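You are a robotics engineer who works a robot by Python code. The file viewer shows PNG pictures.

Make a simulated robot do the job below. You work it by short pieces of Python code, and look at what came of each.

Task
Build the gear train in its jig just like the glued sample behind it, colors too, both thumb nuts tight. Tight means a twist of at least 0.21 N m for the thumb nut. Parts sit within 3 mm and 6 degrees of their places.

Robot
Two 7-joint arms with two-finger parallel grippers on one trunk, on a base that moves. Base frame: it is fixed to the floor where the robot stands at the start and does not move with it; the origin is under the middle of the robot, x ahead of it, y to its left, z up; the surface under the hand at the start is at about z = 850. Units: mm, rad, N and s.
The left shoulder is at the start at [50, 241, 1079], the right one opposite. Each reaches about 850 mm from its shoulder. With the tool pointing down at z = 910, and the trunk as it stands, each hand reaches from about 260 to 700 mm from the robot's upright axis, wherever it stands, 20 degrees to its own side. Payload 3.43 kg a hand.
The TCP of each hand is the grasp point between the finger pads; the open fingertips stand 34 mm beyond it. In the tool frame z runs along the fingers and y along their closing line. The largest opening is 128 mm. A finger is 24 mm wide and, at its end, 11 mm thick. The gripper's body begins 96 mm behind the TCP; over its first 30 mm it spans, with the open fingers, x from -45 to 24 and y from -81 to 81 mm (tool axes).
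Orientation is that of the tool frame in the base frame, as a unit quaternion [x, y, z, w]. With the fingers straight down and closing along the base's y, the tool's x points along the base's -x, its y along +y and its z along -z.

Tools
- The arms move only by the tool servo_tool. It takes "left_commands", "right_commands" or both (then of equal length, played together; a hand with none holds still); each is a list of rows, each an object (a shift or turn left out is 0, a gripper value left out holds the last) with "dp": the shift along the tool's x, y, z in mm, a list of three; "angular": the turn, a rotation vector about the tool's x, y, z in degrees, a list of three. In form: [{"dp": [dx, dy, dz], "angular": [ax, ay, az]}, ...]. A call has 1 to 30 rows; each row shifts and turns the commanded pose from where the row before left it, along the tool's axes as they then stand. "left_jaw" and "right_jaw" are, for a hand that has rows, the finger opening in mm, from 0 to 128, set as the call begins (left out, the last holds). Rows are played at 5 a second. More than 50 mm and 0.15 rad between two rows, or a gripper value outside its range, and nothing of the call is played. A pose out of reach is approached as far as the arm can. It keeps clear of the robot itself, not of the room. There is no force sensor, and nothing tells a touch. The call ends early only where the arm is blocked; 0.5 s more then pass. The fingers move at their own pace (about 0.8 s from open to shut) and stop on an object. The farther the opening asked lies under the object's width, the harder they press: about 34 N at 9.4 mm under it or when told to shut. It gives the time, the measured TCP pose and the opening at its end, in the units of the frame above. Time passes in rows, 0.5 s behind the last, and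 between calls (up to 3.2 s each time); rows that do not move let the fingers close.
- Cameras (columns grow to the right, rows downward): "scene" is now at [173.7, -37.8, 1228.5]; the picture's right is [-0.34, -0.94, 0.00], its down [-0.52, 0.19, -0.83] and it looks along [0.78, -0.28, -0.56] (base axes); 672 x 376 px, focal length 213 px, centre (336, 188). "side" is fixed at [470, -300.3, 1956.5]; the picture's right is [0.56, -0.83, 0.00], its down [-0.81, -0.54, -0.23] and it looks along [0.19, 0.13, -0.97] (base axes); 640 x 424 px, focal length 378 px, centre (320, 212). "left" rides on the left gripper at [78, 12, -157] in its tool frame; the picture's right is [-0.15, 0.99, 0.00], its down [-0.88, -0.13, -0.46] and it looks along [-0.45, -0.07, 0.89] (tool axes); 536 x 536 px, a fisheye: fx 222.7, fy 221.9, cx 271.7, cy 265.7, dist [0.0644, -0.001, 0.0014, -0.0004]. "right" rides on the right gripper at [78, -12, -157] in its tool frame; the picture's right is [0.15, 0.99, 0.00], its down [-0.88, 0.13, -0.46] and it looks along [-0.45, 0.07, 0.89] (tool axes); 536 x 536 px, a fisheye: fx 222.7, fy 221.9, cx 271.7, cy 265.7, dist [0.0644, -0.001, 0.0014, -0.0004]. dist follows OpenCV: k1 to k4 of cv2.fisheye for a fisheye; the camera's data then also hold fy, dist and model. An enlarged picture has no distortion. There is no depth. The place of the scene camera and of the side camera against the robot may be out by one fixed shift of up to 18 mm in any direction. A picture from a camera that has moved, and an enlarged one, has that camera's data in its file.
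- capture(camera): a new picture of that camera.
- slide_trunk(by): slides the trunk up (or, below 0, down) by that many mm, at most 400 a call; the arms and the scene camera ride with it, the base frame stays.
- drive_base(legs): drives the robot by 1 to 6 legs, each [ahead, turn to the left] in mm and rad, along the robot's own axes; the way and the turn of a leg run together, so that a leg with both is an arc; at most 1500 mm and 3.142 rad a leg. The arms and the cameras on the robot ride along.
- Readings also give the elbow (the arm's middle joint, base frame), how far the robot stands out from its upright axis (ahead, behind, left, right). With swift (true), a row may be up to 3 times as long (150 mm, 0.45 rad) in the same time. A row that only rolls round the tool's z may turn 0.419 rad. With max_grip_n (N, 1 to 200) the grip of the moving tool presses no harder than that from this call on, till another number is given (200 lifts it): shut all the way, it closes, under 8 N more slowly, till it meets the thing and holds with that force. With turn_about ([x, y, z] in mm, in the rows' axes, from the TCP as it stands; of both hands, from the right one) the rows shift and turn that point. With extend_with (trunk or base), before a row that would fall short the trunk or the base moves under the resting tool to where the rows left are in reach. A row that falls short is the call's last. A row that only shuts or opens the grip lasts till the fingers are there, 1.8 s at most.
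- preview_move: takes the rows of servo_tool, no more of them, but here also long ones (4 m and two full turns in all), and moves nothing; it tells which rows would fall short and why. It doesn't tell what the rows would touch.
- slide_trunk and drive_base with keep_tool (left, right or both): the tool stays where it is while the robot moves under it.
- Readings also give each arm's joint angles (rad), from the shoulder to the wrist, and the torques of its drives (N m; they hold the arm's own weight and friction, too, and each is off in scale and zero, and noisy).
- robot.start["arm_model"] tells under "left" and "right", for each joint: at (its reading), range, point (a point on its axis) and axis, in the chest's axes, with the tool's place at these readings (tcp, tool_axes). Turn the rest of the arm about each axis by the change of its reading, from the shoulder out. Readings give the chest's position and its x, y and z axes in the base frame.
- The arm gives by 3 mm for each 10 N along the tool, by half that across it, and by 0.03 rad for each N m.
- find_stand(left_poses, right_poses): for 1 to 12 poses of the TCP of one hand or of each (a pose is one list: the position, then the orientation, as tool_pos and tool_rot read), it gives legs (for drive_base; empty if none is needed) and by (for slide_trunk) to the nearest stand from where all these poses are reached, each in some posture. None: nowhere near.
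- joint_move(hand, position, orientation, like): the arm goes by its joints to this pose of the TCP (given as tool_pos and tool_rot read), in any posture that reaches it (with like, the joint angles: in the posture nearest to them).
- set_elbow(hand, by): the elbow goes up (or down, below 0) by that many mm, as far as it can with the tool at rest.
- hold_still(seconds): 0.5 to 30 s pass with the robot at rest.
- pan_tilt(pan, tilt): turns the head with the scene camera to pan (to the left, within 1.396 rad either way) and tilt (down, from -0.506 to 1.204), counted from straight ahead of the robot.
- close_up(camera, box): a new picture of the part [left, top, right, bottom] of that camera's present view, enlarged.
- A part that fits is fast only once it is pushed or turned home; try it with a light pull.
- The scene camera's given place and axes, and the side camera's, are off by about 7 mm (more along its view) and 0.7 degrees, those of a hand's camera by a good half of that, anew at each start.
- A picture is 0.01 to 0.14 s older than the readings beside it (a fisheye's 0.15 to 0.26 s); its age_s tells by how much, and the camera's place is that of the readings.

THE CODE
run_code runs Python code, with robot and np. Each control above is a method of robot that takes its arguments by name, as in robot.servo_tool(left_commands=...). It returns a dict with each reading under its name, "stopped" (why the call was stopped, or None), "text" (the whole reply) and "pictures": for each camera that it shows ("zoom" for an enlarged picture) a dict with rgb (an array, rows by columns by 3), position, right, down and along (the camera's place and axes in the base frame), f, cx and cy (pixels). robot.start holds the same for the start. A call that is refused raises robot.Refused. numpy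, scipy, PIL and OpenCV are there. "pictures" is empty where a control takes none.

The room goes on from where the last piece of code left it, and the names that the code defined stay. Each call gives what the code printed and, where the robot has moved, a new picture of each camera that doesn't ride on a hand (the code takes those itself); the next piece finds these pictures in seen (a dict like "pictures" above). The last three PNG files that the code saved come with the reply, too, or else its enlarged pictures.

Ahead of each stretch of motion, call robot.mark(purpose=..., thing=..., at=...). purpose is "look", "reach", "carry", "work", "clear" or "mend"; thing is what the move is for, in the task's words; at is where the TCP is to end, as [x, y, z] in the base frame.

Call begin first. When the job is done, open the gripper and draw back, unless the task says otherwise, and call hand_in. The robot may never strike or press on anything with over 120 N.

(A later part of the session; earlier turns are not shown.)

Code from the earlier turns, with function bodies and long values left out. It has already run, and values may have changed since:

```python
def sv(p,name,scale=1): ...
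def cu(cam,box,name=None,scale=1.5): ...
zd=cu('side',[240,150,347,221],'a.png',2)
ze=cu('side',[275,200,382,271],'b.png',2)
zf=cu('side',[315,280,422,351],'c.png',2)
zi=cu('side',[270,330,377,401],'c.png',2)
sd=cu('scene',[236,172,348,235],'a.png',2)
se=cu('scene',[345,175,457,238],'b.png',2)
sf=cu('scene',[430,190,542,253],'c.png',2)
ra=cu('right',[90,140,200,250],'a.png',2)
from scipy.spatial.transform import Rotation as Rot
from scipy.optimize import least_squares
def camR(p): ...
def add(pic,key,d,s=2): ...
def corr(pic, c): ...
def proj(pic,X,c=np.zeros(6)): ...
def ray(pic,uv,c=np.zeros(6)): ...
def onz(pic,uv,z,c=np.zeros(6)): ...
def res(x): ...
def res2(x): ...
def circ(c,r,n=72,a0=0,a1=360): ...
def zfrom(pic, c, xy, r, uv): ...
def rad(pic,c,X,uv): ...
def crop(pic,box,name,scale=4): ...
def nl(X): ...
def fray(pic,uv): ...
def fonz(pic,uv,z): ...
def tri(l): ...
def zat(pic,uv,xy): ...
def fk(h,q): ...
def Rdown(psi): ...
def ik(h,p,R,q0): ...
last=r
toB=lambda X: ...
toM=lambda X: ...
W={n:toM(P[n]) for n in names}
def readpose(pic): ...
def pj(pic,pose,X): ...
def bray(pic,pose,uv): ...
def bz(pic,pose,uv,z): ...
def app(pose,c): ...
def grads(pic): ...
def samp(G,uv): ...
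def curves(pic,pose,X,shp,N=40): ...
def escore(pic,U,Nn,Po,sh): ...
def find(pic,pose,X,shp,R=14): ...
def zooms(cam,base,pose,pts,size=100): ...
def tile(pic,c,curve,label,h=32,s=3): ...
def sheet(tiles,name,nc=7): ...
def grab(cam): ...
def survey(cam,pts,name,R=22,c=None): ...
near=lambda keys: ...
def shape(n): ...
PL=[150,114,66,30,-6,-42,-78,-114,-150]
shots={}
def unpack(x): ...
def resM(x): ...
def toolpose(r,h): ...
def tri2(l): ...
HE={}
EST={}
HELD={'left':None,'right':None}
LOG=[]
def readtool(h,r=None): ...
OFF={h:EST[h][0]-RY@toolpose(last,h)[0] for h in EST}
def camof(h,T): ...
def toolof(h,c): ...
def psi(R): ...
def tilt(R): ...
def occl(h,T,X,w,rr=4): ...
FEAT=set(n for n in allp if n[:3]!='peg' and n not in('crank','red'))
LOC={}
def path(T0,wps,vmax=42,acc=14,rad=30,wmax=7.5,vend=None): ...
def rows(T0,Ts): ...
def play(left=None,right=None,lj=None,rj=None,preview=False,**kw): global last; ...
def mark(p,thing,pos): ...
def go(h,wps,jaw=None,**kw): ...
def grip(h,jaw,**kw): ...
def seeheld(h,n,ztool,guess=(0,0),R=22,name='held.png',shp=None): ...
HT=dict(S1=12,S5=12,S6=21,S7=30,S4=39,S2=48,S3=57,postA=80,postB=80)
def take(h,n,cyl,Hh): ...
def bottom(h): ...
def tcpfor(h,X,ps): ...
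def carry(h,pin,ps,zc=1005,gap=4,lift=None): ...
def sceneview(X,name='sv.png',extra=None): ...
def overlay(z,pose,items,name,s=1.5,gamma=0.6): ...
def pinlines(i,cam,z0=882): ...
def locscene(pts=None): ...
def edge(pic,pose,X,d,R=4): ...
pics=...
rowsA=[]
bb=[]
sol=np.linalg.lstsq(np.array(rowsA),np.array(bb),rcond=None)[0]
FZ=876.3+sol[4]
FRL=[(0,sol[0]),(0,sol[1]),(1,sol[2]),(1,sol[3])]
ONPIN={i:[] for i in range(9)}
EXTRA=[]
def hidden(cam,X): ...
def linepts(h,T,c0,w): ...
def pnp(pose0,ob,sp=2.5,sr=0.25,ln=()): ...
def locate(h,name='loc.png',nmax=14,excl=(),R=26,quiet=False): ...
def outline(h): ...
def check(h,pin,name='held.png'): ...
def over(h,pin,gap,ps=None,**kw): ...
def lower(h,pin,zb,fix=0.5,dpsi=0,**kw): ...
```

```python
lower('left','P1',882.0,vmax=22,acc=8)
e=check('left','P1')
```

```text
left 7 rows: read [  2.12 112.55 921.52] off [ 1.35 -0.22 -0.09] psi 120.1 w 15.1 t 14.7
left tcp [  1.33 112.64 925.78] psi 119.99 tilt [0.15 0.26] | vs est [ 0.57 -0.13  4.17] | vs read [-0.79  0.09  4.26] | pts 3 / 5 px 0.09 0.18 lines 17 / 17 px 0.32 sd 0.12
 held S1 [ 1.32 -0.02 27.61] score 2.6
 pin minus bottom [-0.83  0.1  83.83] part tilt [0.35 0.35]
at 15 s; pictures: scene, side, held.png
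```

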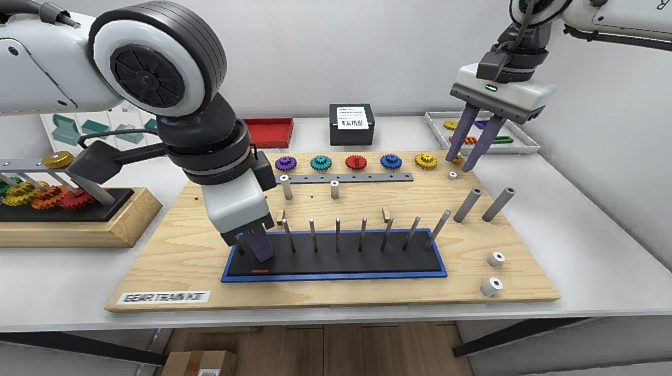

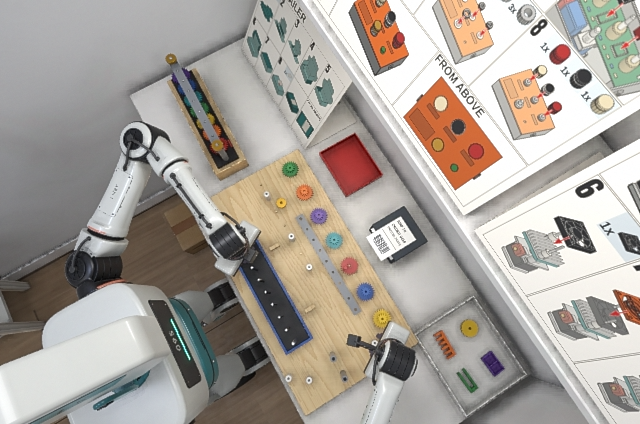

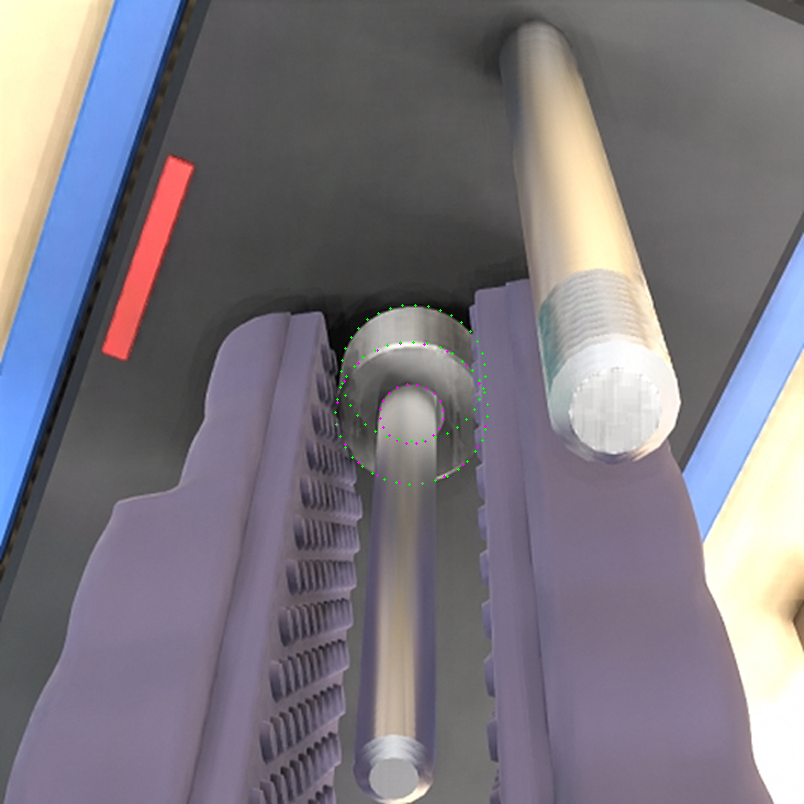

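```python
Lc=LOC['left']; print(list(Lc['ob']))
overlay(Lc['heldpic'],Lc['cam'],[(pinlines(1,Lc['cam']),(0,255,0)),(pinlines(0,Lc['cam']),(0,255,0)),(circ(W['P0'],2.8,30),(255,0,0)),(circ(W['P1'],1.8,30),(255,0,0))],'a.png',2)
T=locate('left','b.png',R=40); print(list(LOC['left']['ob']), pnp.le)
print(last['left_joint torques'],last['left_joint angles'])
```

```text
['P1', 'P0', 'nutA']
left tcp [  1.31 112.61 925.69] psi 119.99 tilt [0.14 0.26] | vs est [-0.02 -0.03 -0.08] | vs read [-0.81  0.05  4.17] | pts 4 / 5 px 0.18 0.77 lines 17 / 17 px 0.31 sd 0.12
['P1', 'P0', 'nutA', 'orange'] [ 0.25  0.22  0.14 -0.01  0.04 -1.11 -1.16 -1.05 -0.97 -1.05  0.31  0.22  0.19 -0.06 -0.47 -0.51 -0.49]
[10.89, 0.45, 4.69, -2.21, -0.91, 0.28, 0.1] [1.874, 0.665, -1.623, 2.11, 1.845, -1.571, 0.405]
at 15 s; pictures: a.png, b.png
```

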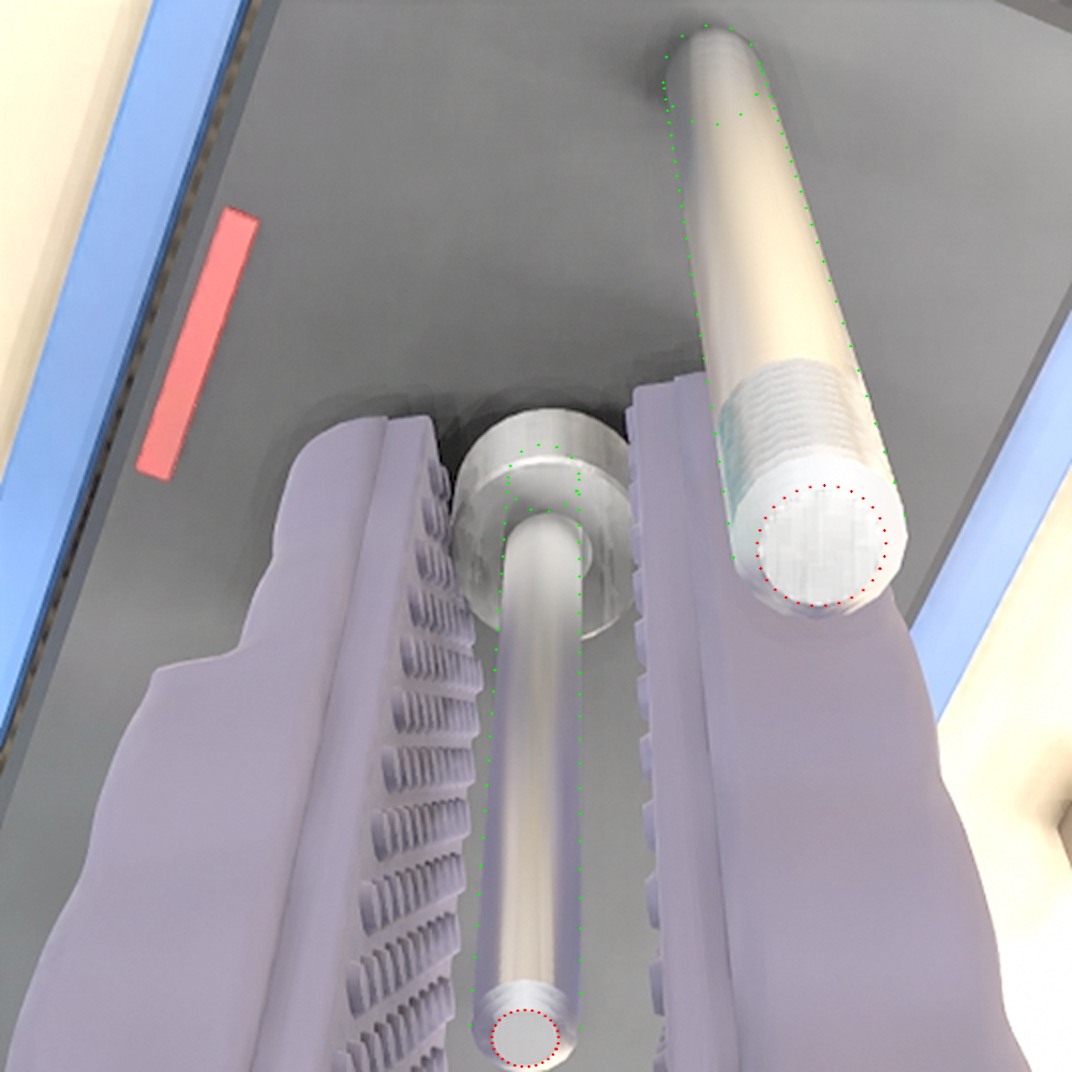

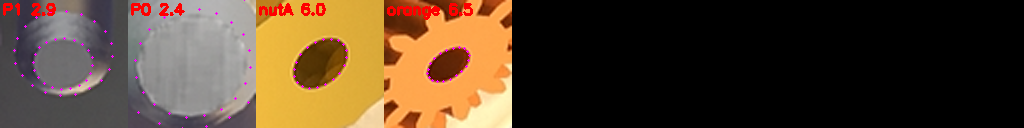

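```python
lower('left','P1',881.5,fix=0.7,vmax=6,acc=5)
def release(h,pin,jaw,r_=8):
    H=HELD[h]; mark('clear',H.get('label','spacer'),EST[h][0]); grip(h,jaw); HELD[h]=None
def nextpick(h,n,tipz,ps,jaw,label='spacer',zc=1000,off=(0,0),via=None):
    p=EST[h][0]; e=np.array([W[n][0]+off[0],W[n][1]+off[1],tipz+34]); mark('reach',label,e)
    go(h,[([p[0],p[1],zc+34+14],None,30)]+(via or [])+[([e[0],e[1],max(e[2]+45,zc+34-20)],ps),(e,ps,25)],jaw=jaw,rad=[18]+[40]*(len(via or [])+1))
release('left','P1',28); ONPIN[1].append((8,882,894))
nextpick('left','S2',926,120,30)
T=locate('left'); sceneview([0,114,900]);
```

```text
left 2 rows: read [  2.07 112.64 921.52] off [ 1.33 -0.06  0.41] psi 120.1 w 15.1 t 15.3
 left 1 rows: read [  4.95 113.35 916.02] off [ 4.2   0.65 -5.09] psi 120.1 w 27.7 t 16.1
 left 14 rows: read [134.67 235.94 954.22] off [ 4.84 -1.03 -5.78] psi 120.1 w 30.2 t 19.3
left tcp [132.48 237.18 957.09] psi 119.94 tilt [-0.01 -0.25] | vs est [ 2.64  0.21 -2.91] | vs read [-2.19  1.24  2.87] | pts 4 / 4 px 0.30 1.09 lines 0 / 0 px 0.00 sd 0.41
at 19 s; pictures: scene, side, loc.png, sv.png
```

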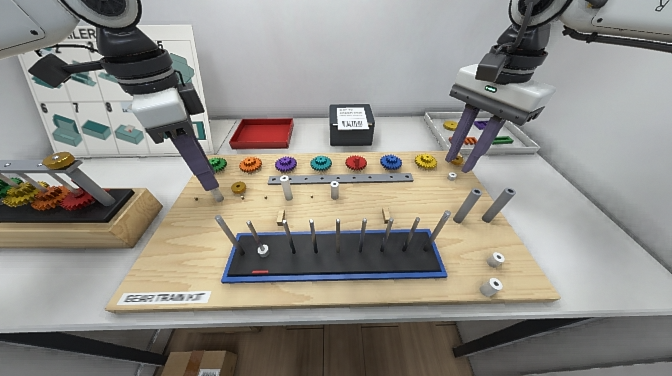

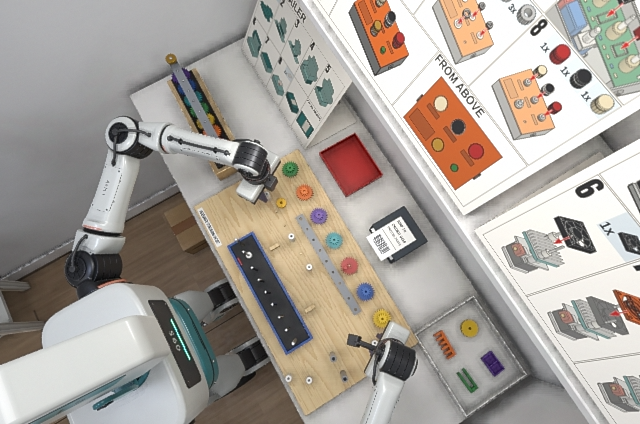

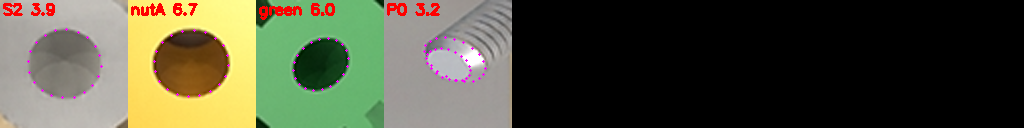

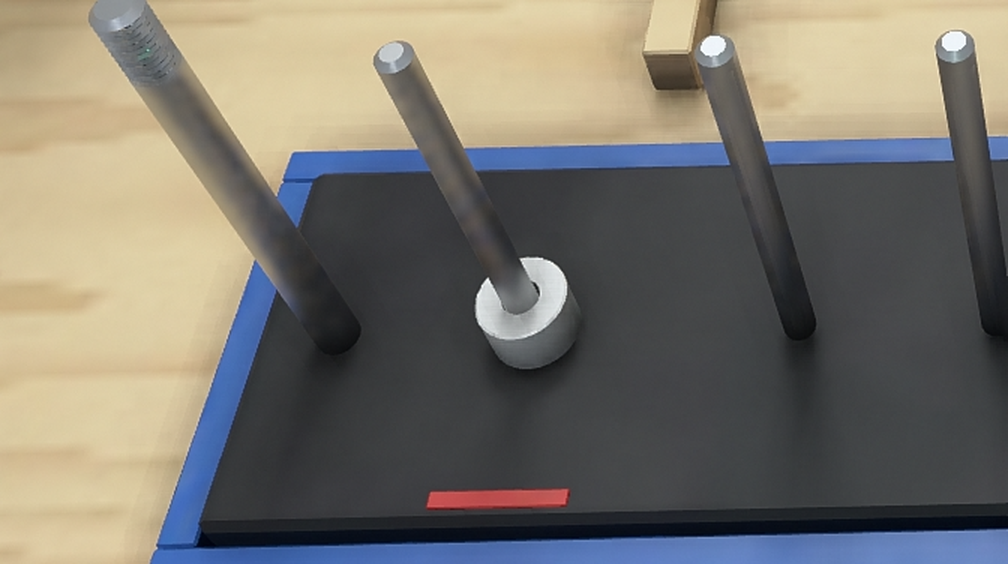

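```python
spn=locscene()
z,_=sceneview([0,114,900],None)
def fitz(z,pose,xy,r,zs,shp_dz=0,arc=None):
    best=[]
    for zz_ in zs:
        U,Nn,Po=curves(z,pose,np.array([xy[0],xy[1],zz_]),[(r,0,0)],72); best.append(escore(z,U,Nn,Po,np.zeros((1,2)))[0])
    return np.array(best)
zs=np.arange(878,902,.25); b=fitz(z,spn,(0,114),7.9,zs); print([(float(a),round(float(c),1)) for a,c in zip(zs,b) if c>np.percentile(b,85)])
overlay(z,spn,[(circ([0,114,894],8,40),(255,0,0)),(circ([0,114,882],8,40),(0,255,0)),(pinlines(1,spn),(0,255,255)),(pinlines(2,spn),(0,255,255)),(pinlines(0,spn),(0,255,255))],'a.png',2)
print(last['left_joint torques'])
```

```text
scene pose [-166.41   -0.98 1205.56] [-0.31  0.11  0.14] 31 med px 0.17 [0.07 0.11 0.05]
[(892.5, 2.3), (892.75, 2.3), (893.0, 2.5), (893.25, 2.8), (893.5, 3.1), (893.75, 3.4), (894.0, 3.7), (894.25, 3.9), (894.5, 4.0), (894.75, 3.9), (895.0, 3.7), (895.25, 3.2), (895.5, 2.8), (895.75, 2.5), (896.0, 2.2)]
[13.15, -0.07, 6.57, -1.34, -0.15, 0.09, 0.1]
at 19 s; pictures: a.png
```

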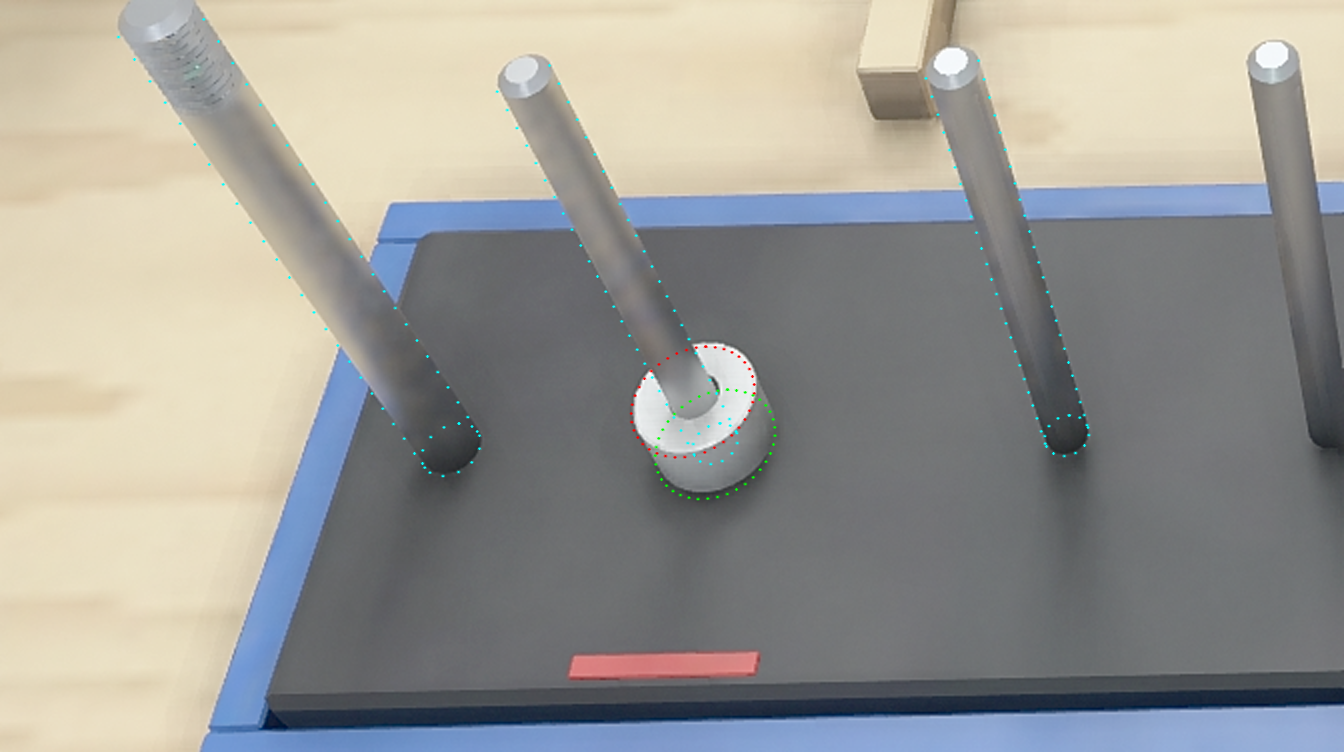

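```python
print(LOC['left']['base']['age_s'],[z['age_s'] for z,g in LOC['left']['zs']])
last=robot.hold_still(seconds=0.5); print(readtool('left')[0],last['t'])
T=locate('left'); print(LOC['left']['base']['age_s'])
```

```text
0.194 [0.194, 0.194, 0.194]
[134.45 235.72 954.72] 19.8
left tcp [132.3  236.54 954.31] psi 119.95 tilt [ 0.08 -0.27] | vs est [-0.18 -0.64 -2.78] | vs read [-2.15  0.82 -0.41] | pts 4 / 4 px 0.31 1.18 lines 0 / 0 px 0.00 sd 0.4
0.206
at 20 s; pictures: scene, side, loc.png
```

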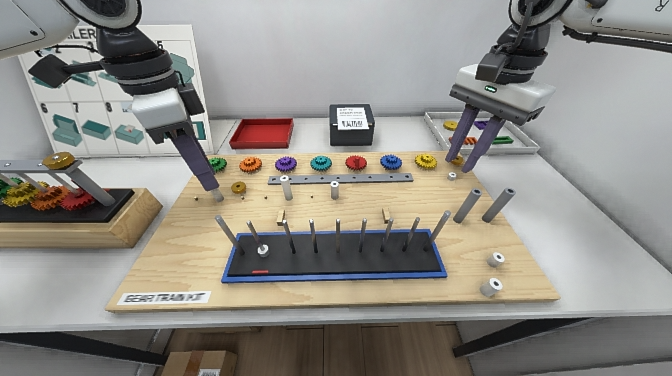

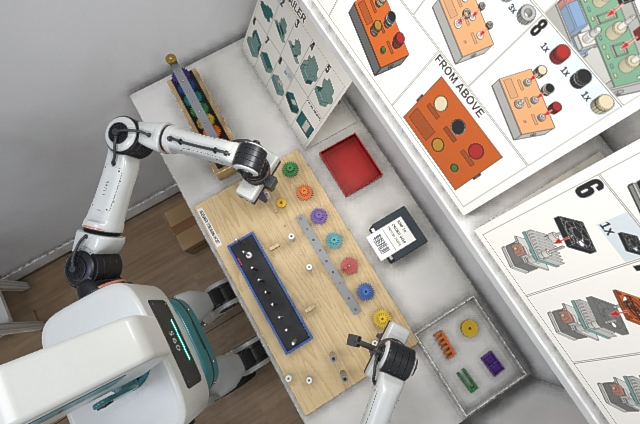

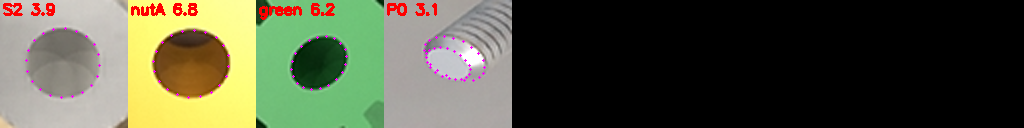

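```python
OFF['left']=OFF['left']+[-1.1,0,-0.1]; OFF['right']=OFF['right']+[-0.6,0,0]
# board edges
spn=locscene([n for n in FEAT if n[0]!='P'])
print('corner guesses',bz(zd,shots['side']['pose'],(345,-3),870),bz(zf,shots['side']['pose'],(618,372),870),bz(ra,shots['right0']['pose'],(226,15),870))
BL=[]
for lab,ax,v0,pl in [('far',0,270,[(zd,'side'),(ze,'side'),(zf,'side'),(sd,'scene0'),(se,'scene0')]),('left',1,320,[(zd,'side'),(sd,'scene0')]),('right',1,-330,[(zf,'side'),(zi,'side'),(sf,'scene0'),(ra,'right0')])]:
    out=[]
    for z,k in pl:
        pose=shots[k]['pose']; v=v0
        for R in(25,3):
            X=np.zeros((120,3)); X[:,ax]=v; X[:,1-ax]=np.linspace(-310,310,120) if ax==0 else np.linspace(-70,260,120); X[:,2]=870
            u,n,ok=edge(z,pose,X,np.eye(3)[1-ax],R)
            if ok.sum()>3: vv=np.array([bz(z,pose,q,870)[ax] for q in u[ok]]); v=np.median(vv)
        out.append((k,round(v,2),round(np.median(abs(vv-v)),2),int(ok.sum())))
    print(lab,out)
def plate(pins=range(9)):
    base=grab('scene'); c0=SC[0]; ob={}; po={}
    pts={n:W[n] for n in FEAT}
    for z,grp in zooms('scene',base,c0,pts):
        for n in grp:
            u,sc,cv=find(z,c0,W[n],shape(n),8)
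            if sc>2.5: (po if n[0]=='P' else ob)[n]=(z,u)
    if len(ob)>=5:
        c1,e,sd_=pnp(c0,ob,sp=.3,sr=.05); SC[0]=c1
    c1=SC[0]; Q={int(n[1]):bz(z,c1,u,W[n][2]) for n,(z,u) in po.items()}
    ii=np.array(list(Q)); l=np.array(PL)[ii]; q=np.array([Q[i] for i in ii])
    f=lambda x: np.r_[q[:,0]-x[0]-x[2]*l/150,q[:,1]-l-x[1]]
    s=least_squares(f,np.zeros(3),loss='cauchy',f_scale=0.1); x=s.x
    print(' plate shift n,l,turn(mm at end)',x,'pins',len(ii),'res %.2f'%np.median(abs(s.fun)),'head',c1[0]-shots['s1']['pose'][0])
    for i in range(9): W['P%d'%i][:2]=[x[0]+x[2]*PL[i]/150,PL[i]+x[1]]
SC=[spn]; plate()
```

```text
scene pose [-166.15   -1.01 1205.82] [-0.06  0.08  0.4 ] 24 med px 0.07 [0.18 0.19 0.05]
corner guesses [282.15 327.63 870.  ] [ 282.86 -328.61  870.  ] [ -74.95 -328.03  870.  ]
Traceback (most recent call last):
  File "code34", line 15, in <module>
    out.append((k,round(v,2),round(np.median(abs(vv-v)),2),int(ok.sum())))
                                                 ^^
NameError: name 'vv' is not defined
at 20 s; pictures: 170_zoom.png, 171_zoom.png, 172_zoom.png
```

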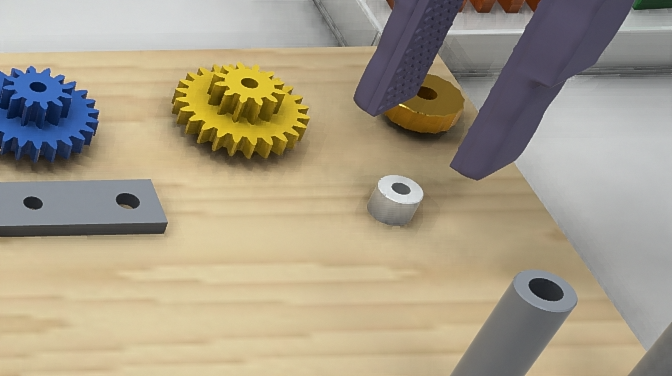

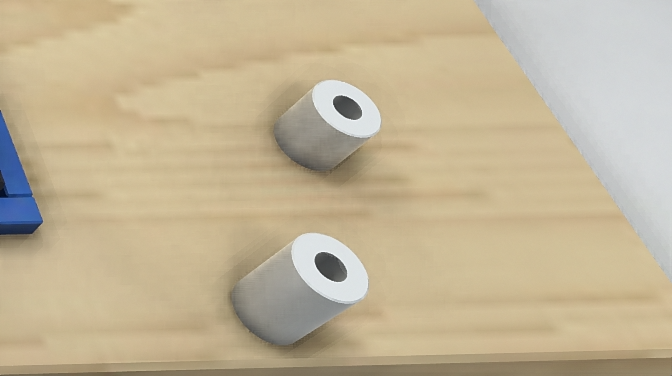

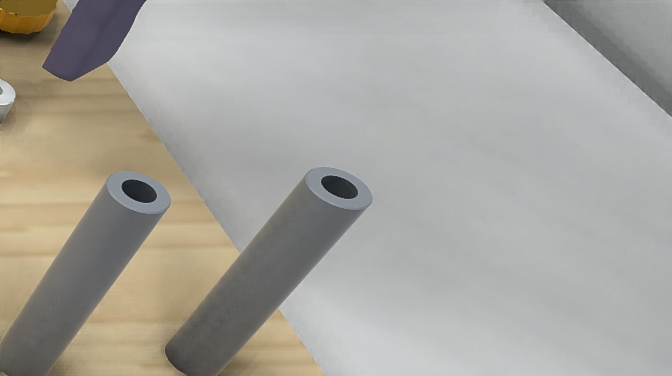

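```python
for lab,ax,v0,pl in [('far',0,282.5,[(zd,'side'),(ze,'side'),(zf,'side'),(sd,'scene0'),(se,'scene0')]),('left',1,328,[(zd,'side'),(sd,'scene0')]),('right',1,-328,[(zf,'side'),(zi,'side'),(sf,'scene0'),(ra,'right0')])]:
    out=[]
    for z,k in pl:
        pose=shots[k]['pose']; v=v0; vv=np.zeros(1)
        for R in(5,3):
            X=np.zeros((120,3)); X[:,ax]=v; X[:,1-ax]=np.linspace(-310,310,120) if ax==0 else np.linspace(-70,260,120); X[:,2]=870
            u,n,ok=edge(z,pose,X,np.eye(3)[1-ax],R)
            if ok.sum()>3: vv=np.array([bz(z,pose,q,870)[ax] for q in u[ok]]); v=np.median(vv)
        out.append((k,round(float(v),2),round(float(np.median(abs(vv-v))),2),int(ok.sum())))
    print(lab,out)
def plate():
    base=grab('scene'); c0=SC[0]; ob={}; po={}; TT=[]
    pts={n:W[n] for n in FEAT}
    for z,grp in zooms('scene',base,c0,pts):
        for n in grp:
            u,sc,cv=find(z,c0,W[n],shape(n),8)
            if sc>2.5: (po if n[0]=='P' else ob)[n]=(z,u)
    if len(ob)>=5:
        c1,e,sd_=pnp(c0,ob,sp=.3,sr=.05); SC[0]=c1
    c1=SC[0]; Q={int(n[1]):bz(z,c1,u,W[n][2]) for n,(z,u) in po.items()}
    ii=np.array(list(Q)); l=np.array(PL)[ii]; q=np.array([Q[i] for i in ii])
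    f=lambda x: np.r_[q[:,0]-x[0]-x[2]*l/150,q[:,1]-l-x[1]]
    s=least_squares(f,np.zeros(3),loss='cauchy',f_scale=0.1); x=s.x
    print(' plate shift n,l,turn(mm at end)',x,'pins',len(ii),'res %.2f'%np.median(abs(s.fun)),'head',c1[0]-shots['s1']['pose'][0])
    if len(ii)>=4:
        for i in range(9): W['P%d'%i][:2]=[x[0]+x[2]*PL[i]/150,PL[i]+x[1]]
SC=[spn]; plate(); sv(LOC['left']['base'],'a.png',1.5)
```

```text
far [('side', 283.3, 0.03, 46), ('side', 283.31, 0.04, 43), ('side', 283.33, 0.05, 28), ('scene0', 282.75, 0.07, 43), ('scene0', 282.73, 0.06, 52)]
left [('side', 329.4, 0.15, 63), ('scene0', 328.54, 0.07, 36)]
right [('side', -329.59, 0.0, 5), ('side', -329.65, 0.02, 49), ('scene0', -328.27, 0.08, 64), ('right0', -328.54, 0.13, 105)]
 plate shift n,l,turn(mm at end) [ 0.3  -0.02  0.21] pins 8 res 0.02 head [-0.06  0.08  0.39]
at 20 s; pictures: a.png
```

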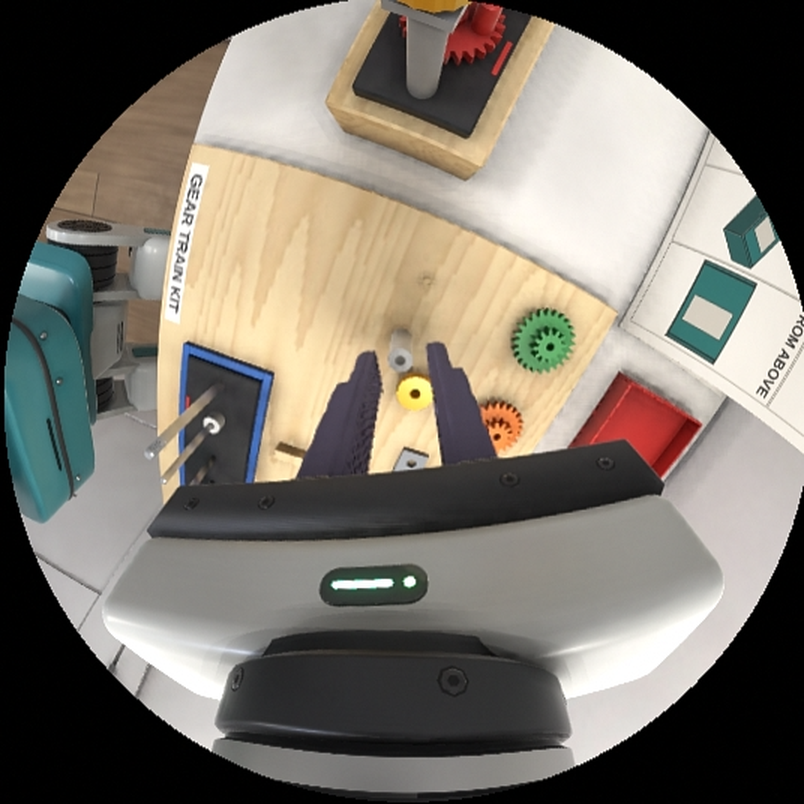

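```python
def linepts(h,T,c0,w):
    tip=T[0]+34*T[1][:,2]; out=[]
    for ax,v in FRL:
        if (c0[0][ax]-v)*np.sign(v)>-1: continue
        for t in (np.arange(-165,166,11.) if ax==0 else np.arange(-30,31,10.)):
            X=np.zeros(3); X[ax]=v; X[1-ax]=t; X[2]=FZ; out.append((X,np.eye(3)[1-ax]))
    if tip[0]>100 or abs(tip[1])>200:
        for ax,v,z_ in [(0,283.4,869.5),(1,329.8,869),(1,-329.9,868.5)]:
            if (c0[0][ax]-v)*np.sign(v)>-1: continue
            for t in (np.arange(-320,321,25.) if ax==0 else np.arange(-60,276,25.)):
                X=np.zeros(3); X[ax]=v; X[1-ax]=t; X[2]=z_; out.append((X,np.eye(3)[1-ax]))
    return [(X,d) for X,d in out if np.linalg.norm((X-tip)[:2])<170 and ((X-c0[0])@c0[1])[2]>0.7*np.linalg.norm(X-c0[0]) and not occl(h,T,X,w) and not hidden(c0,X)]
_play=play
def play(left=None,right=None,settle=0,**kw):
    N=max(len(t) for t in(left,right) if t is not None)+settle
    pad=lambda t: None if t is None else list(t)+[t[-1]]*(N-len(t))
    _play(pad(left),pad(right),**kw)
def go(h,wps,jaw=None,settle=2,**kw):
    pk={k:kw.pop(k) for k in list(kw) if k in('vmax','acc','rad','wmax')}
    T=EST[h]; T0=(T[0],Rdown(psi(T[1]))); EST[h]=T0      # leave the commanded tilt alone
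    play(**{h:path(T0,wps,**pk),h[0]+'j':jaw},settle=settle,**kw)
def lower(h,pin,zb,fix=0.5,dpsi=0,settle=2,**kw):
    T=EST[h]; b=T[0]+T[1]@bottom(h); e=(W[pin]-b)*[fix,fix,0]; dz=zb-b[2]
    kw=dict(dict(vmax=20,acc=7),**kw); T0=(T[0],Rdown(psi(T[1]))); EST[h]=T0
    Ts=path(T0,[(T[0]+[0,0,dz],None)],**kw)
    play(**{h:[(t[0]+e*min(1,(k+1)/2),Rdown(psi(T[1])+dpsi*min(1,(k+1)/2))) for k,t in enumerate(Ts)]},settle=settle)
def over(h,pin,gap,ps=None,**kw):
    T=EST[h]; e=W[pin]+[0,0,gap]-(T[0]+T[1]@bottom(h)); ps0=psi(T[1]); ps=ps0 if ps is None else ps
    e=e+(Rdown(ps0)-Rdown(ps))@bottom(h)
    go(h,[(T[0]+e,ps)],**dict(dict(vmax=8,acc=5),**kw))
def take(h,n,cyl,Hh,label='spacer',shp=None):
    FEAT.discard(n); T=EST[h]; HELD[h]=dict(n=n,top=(W[n]-T[0])@T[1],cyl=cyl,H=Hh,label=label,shp=shp)
    T=locate(h,name=None); g=(W[n]-T[0])@T[1]; print(' expected',g)
    HELD[h]['top']=seeheld(h,n,g[2],(g[0],0),shp=shp,R=12); HELD[h]['axis']=np.array([0,0,1.])
SPS=[(3.35,0,0),(7.9,0,0)]
def pickspacer(h,n,depth):
    e=np.array([W[n][0],W[n][1],W[n][2]-depth+34]); mark('reach','spacer' if n[0]=='S' else 'post',e)
    go(h,[(e,None)],vmax=16,acc=8,settle=0); grip(h,0)
    take(h,n,[(8,0,HT[n])],HT[n],'spacer' if n[0]=='S' else 'post',SPS if n[0]=='S' else [(4.4,0,0),(7.9,0,0)])
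T=locate('left',None)
pickspacer('left','S2',24)
```

```text
left tcp [132.4  236.25 953.96] psi 120.02 tilt [ 0.03 -0.19] | vs est [ 0.11 -0.29 -0.36] | vs read [-0.94  0.53 -0.66] | pts 4 / 4 px 0.27 0.46 lines 15 / 15 px 0.17 sd 0.28
 left 4 rows: read [128.21 236.27 927.82] off [-1.62 -0.7  -0.06] psi 120.1 w 30.2 t 20.8
 left 1 rows: read [128.01 237.17 926.82] off [-1.83  0.2  -1.06] psi 120.1 w 14.5 t 21.6
left tcp [129.06 236.94 926.75] psi 120.08 tilt [0.19 0.07] | vs est [-0.77 -0.03 -1.13] | vs read [ 1.06 -0.23 -0.07] | pts 1 / 1 px 0.03 0.03 lines 14 / 14 px 0.03 sd 0.86
 expected [-0.36  0.65  8.87]
 held S2 [-0.26 -0.25  8.87] score 2.4
at 22 s; pictures: scene, side, held.png
```

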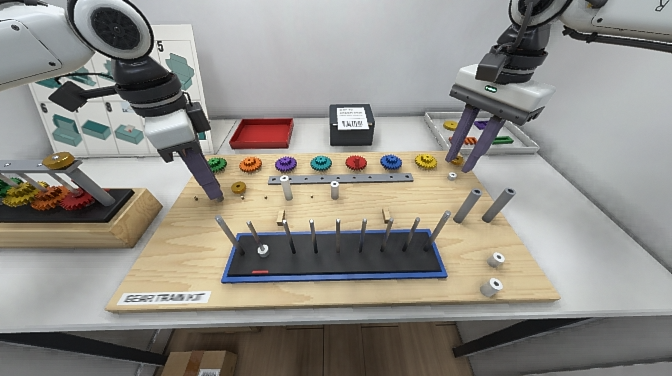

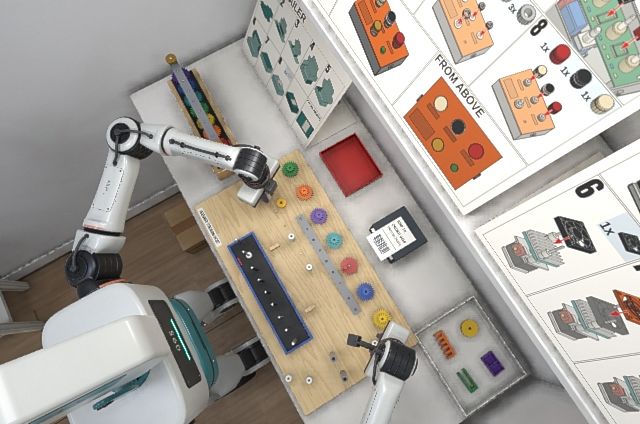

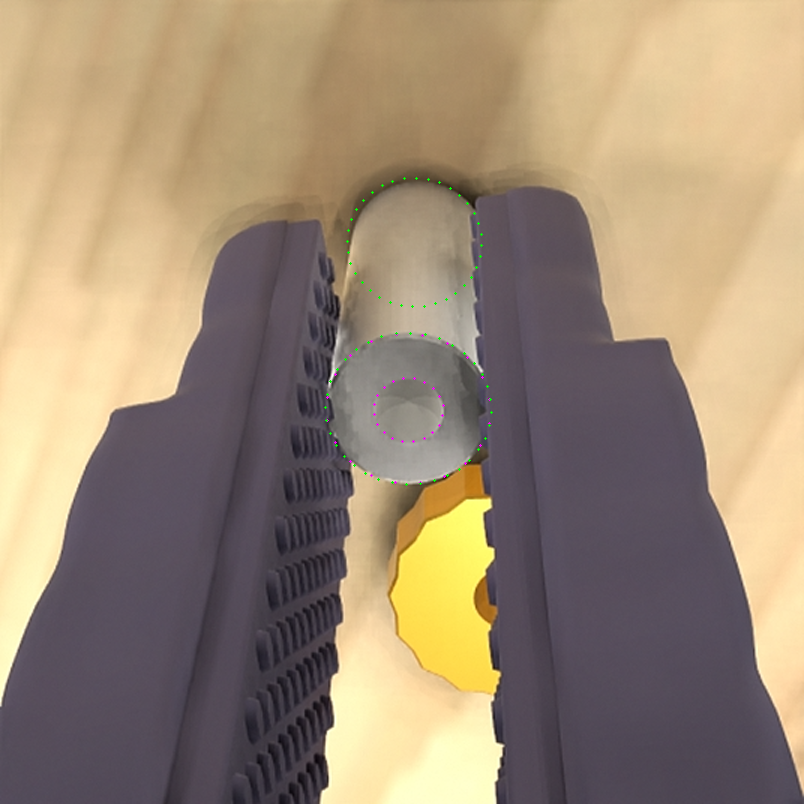

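```python
def fitarc(h,X,r,a0=-65,a1=65,R=6):
    z=LOC[h]['heldpic']; cam=HE[h]; a=np.radians(np.linspace(a0,a1,30)); f=lambda a: pj(z,cam,X+np.stack([r*np.cos(a),r*np.sin(a),0*a],1))
    U=f(a); t=f(a+1e-3)-U; n=np.stack([t[:,1],-t[:,0]],1); n/=np.linalg.norm(n,axis=1)[:,None]; b=np.zeros(2)
    for rr,st in [(R,.5),(.5,.1)]:
        g=np.arange(-rr,rr+1e-6,st); sh=b+np.stack(np.meshgrid(g,g),-1).reshape(-1,2); s=escore(z,U,n,np.zeros(30),sh); b=sh[s.argmax()]
    return bz(z,cam,pj(z,cam,X)+b,X[2]),s.max()
def check(h,pin,name='held.png',upd=True):
    T=locate(h,name=None); H=HELD[h]; top=seeheld(h,H['n'],H['top'][2],H['top'][:2],R=6,name=name,shp=H.get('shp'))
    if np.linalg.norm(top-H['top'])>0.2: print(' differs in hand by',top-H['top'])
    if H['label'] in('spacer','post'):
        b0=bottom(h); b,sc=fitarc(h,b0-[0,0,.3],8); print(' bottom arc vs model',(b-b0)[:2],'score %.1f'%sc)
        if upd and sc>2.5 and np.linalg.norm((b-b0)[:2])<1: H['axis']=np.r_[(b-H['top'])[:2]/H['H'],1]
    b=T[0]+T[1]@bottom(h); e=W[pin]-b; print(' pin minus bottom',e,'part tilt',np.degrees((T[1]@H['axis'])[:2])); return e
b0=bottom('left'); print(fitarc('left',b0-[0,0,.3],8),b0)
carry('left','P6',120,lift=960,gap=3.5)
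e=check('left','P6'); sceneview(W['P6']);
```

```text
(array([-0.76,  0.25, 56.57]), np.float64(3.4501926504382836)) [-0.26 -0.25 56.87]
 left 17 rows: read [   0.93  -75.18 1033.02] off [0.84 2.47 2.65] psi 120.1 w 14.4 t 25.1
left tcp [  -0.76  -74.58 1032.95] psi 120.03 tilt [ 0.09 -0.07] | vs est [-0.85  3.07  2.57] | vs read [-1.69  0.6  -0.07] | pts 12 / 14 px 0.20 0.80 lines 40 / 40 px 0.66 sd 0.16
 held S2 [-0.32 -0.05  8.87] score 1.8
 differs in hand by [-0.06  0.2   0.  ]
 bottom arc vs model [-0.43  0.37] score 5.8
 pin minus bottom [ 0.23 -2.81 -6.07] part tilt [ 0.73 -0.29]
at 25 s; pictures: scene, side, held.png, sv.png
```

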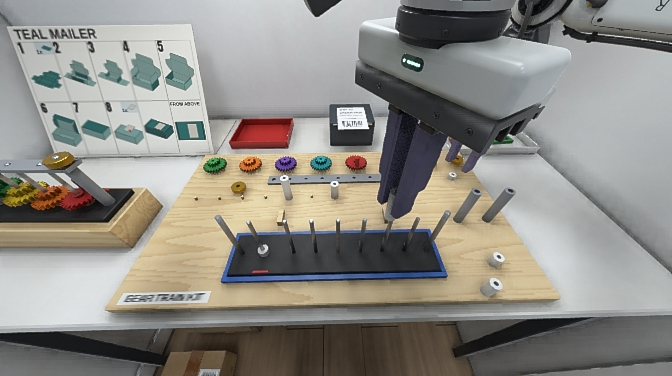

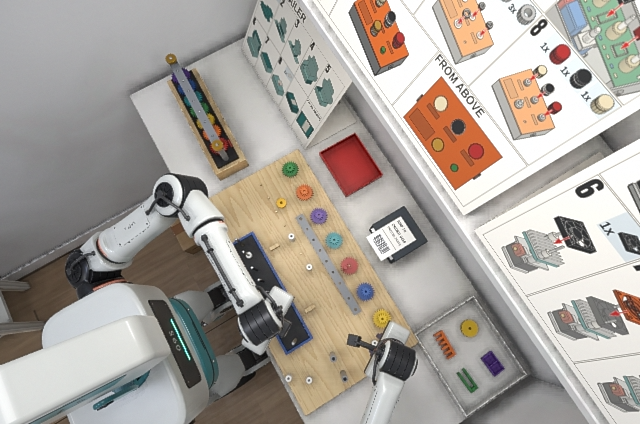

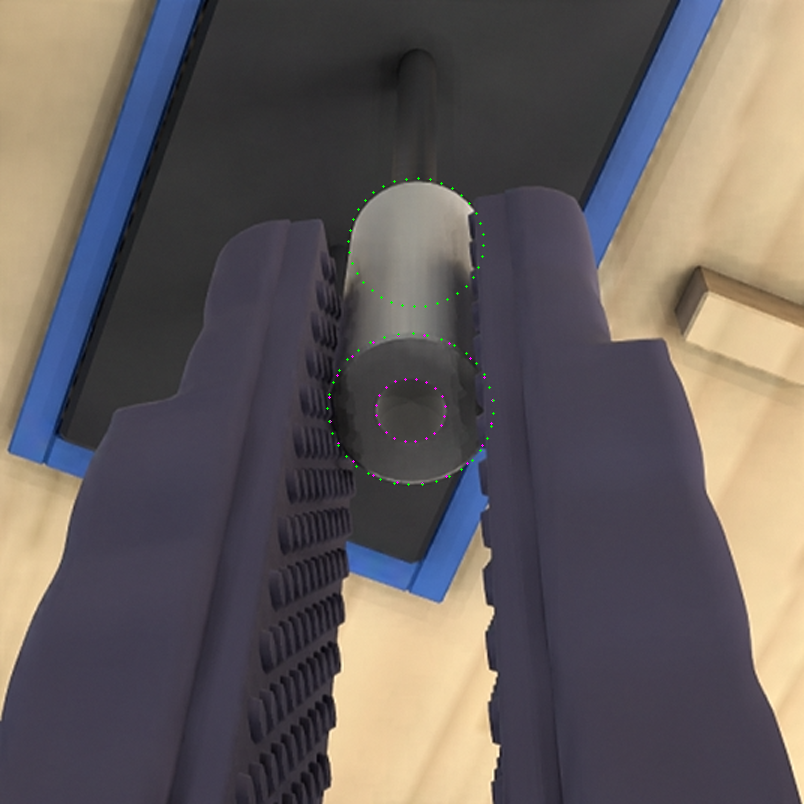

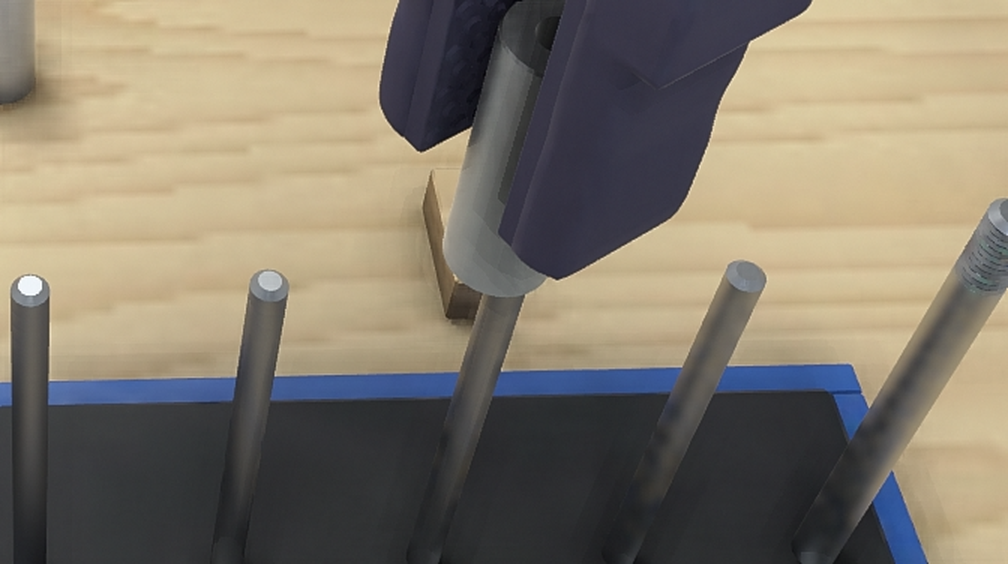

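```python
print(pnp.le); Lc=LOC['left']; print({n:(pj(z,Lc['cam'],W[n])-u) for n,(z,u) in Lc['ob'].items()})
def framecheck(z,pose):
    out={}
    for ax,v in FRL:
        if (pose[0][ax]-v)*np.sign(v)>0: continue
        X=np.zeros((60,3)); X[:,ax]=v; X[:,1-ax]=np.linspace(-1,1,60)*(160 if ax==0 else 36); X[:,2]=FZ
        u,n,ok=edge(z,pose,X,np.eye(3)[1-ax],4)
        if ok.sum()>5: out[(ax,round(v))]=(round(float(np.median([bz(z,pose,q,FZ)[ax] for q in u[ok]])-v),2),round(X[ok][:,1-ax].mean()))
    return out
for X in([0,130,900],[0,-130,900]):
    z,_=sceneview(X,'a.png'); print(framecheck(z,SC[0]))
```

```text
[-0.33 -0.42 -0.41 -0.41 -0.28 -0.37 -0.34  1.02  1.11  1.06 -0.25  0.05  1.04  1.21  1.22 -0.44 -0.29 -0.51 -0.33 -0.42 -0.22 -0.43 -0.23 -0.64  1.01  1.
  1.04  1.   -0.73 -0.75 -0.76 -0.66 -0.66 -0.73 -0.78  1.15  1.47  1.38  1.5  -0.65]
{'P5': array([ 0.04, -0.17]), 'P4': array([-0.2 , -0.13]), 'S4': array([ 0.24, -0.05]), 'B5': array([0.03, 0.01]), 'B4': array([0.02, 0.  ]), 'B6': array([-0.08, -0.12]), 'B3': array([0.01, 0.24]), 'teal': array([-0.26,  0.17]), 'S7': array([0.8 , 0.08]), 'B7': array([-0.12, -0.05]), 'B8': array([ 0.02, -0.05]), 'S3': array([0.13, 0.45])}
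{(0, 42): (0.17, 105), (1, 173): (0.19, -5)}
{(0, 42): (0.18, -108), (1, -173): (-0.18, -4)}
at 25 s; pictures: a.png
```

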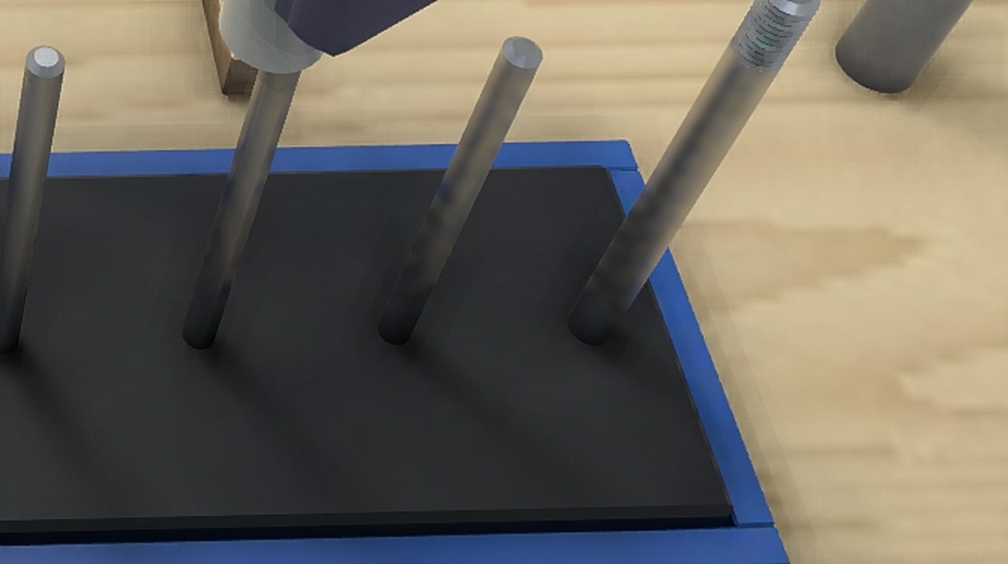

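```python
H=HELD['left']; H['axis']=np.array([-0.25/48,0.4/48,1])
over('left','P6',1.5)
e=check('left','P6',upd=False)
```

```text
left 5 rows: read [   0.43  -78.07 1027.62] off [ 0.9  -0.51 -0.75] psi 120.1 w 14.4 t 26.2
left tcp [  -0.79  -78.4  1027.68] psi 120.01 tilt [ 0.09 -0.01] | vs est [-0.31 -0.84 -0.69] | vs read [-1.22 -0.32  0.06] | pts 12 / 14 px 0.23 0.74 lines 39 / 39 px 0.49 sd 0.15
 held S2 [-0.33 -0.04  8.87] score 1.8
 differs in hand by [-0.07  0.22  0.  ]
 bottom arc vs model [-0.16 -0.04] score 6.1
 pin minus bottom [ 0.31  0.78 -0.81] part tilt [ 0.66 -0.03]
at 26 s; pictures: scene, side, held.png
```

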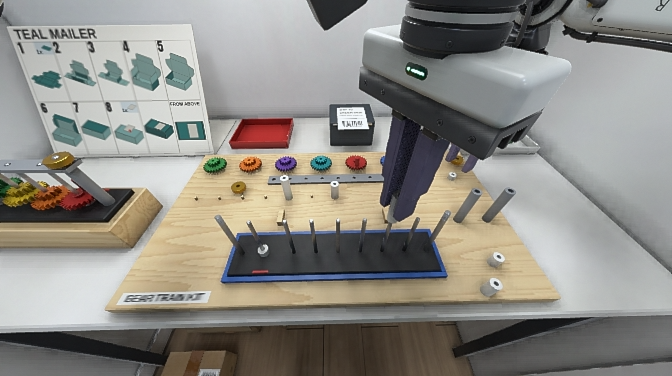

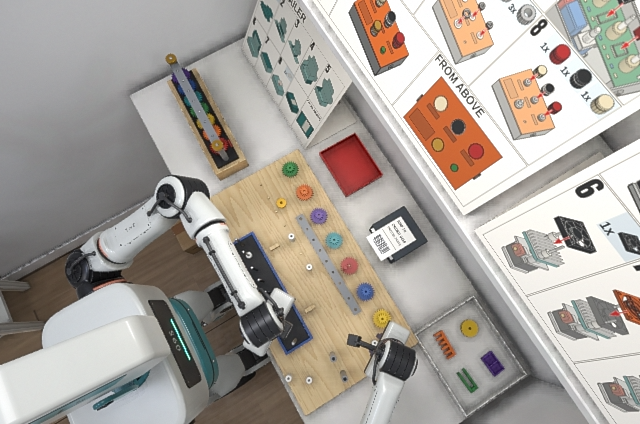

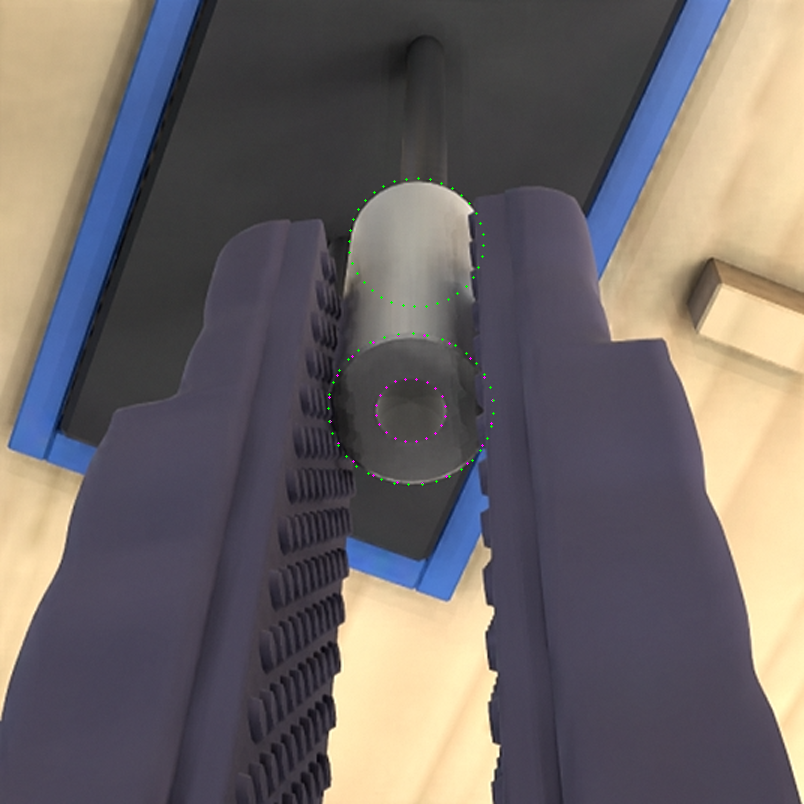

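```python
def thread(h,pin,zb,fix=0.7,first=8):
    mark('carry',HELD[h]['label'],tcpfor(h,np.r_[W[pin][:2],zb],psi(EST[h][1])))
    lower(h,pin,W[pin][2]-first,fix=fix,vmax=6,acc=4,settle=0)
    lag=readtool(h)[0][2]-EST[h][0][2]
    if lag>2.5: raise RuntimeError('did not go on, lag %.1f'%lag)
    lower(h,pin,zb,fix=0,vmax=22,acc=8,settle=1)
    print(' torques',last[h+'_joint torques'])
thread('left','P6',881.7)
e=check('left','P6',upd=False)
```

```text
left 3 rows: read [   0.04  -77.49 1018.82] off [ 0.61  0.37 -0.05] psi 120.1 w 14.4 t 27.1
 left 8 rows: read [ -0.47 -78.06 938.92] off [ 0.1  -0.2   0.35] psi 120.1 w 14.4 t 28.8
 torques [11.43, 0.59, 5.89, -1.67, 0.52, 0.72, 0.09]
left tcp [ -0.77 -77.89 941.05] psi 120.03 tilt [ 0.14 -0.04] | vs est [-0.21 -0.03  2.48] | vs read [-0.31  0.17  2.13] | pts 8 / 10 px 0.23 0.77 lines 34 / 34 px 0.17 sd 0.11
 held S2 [-0.42 -0.03  8.87] score 2.7
 differs in hand by [-0.16  0.22  0.  ]
 bottom arc vs model [-0.2  -0.08] score 5.9
 pin minus bottom [ 0.25  0.3  85.82] part tilt [ 0.7  -0.06]
at 29 s; pictures: scene, side, held.png
```

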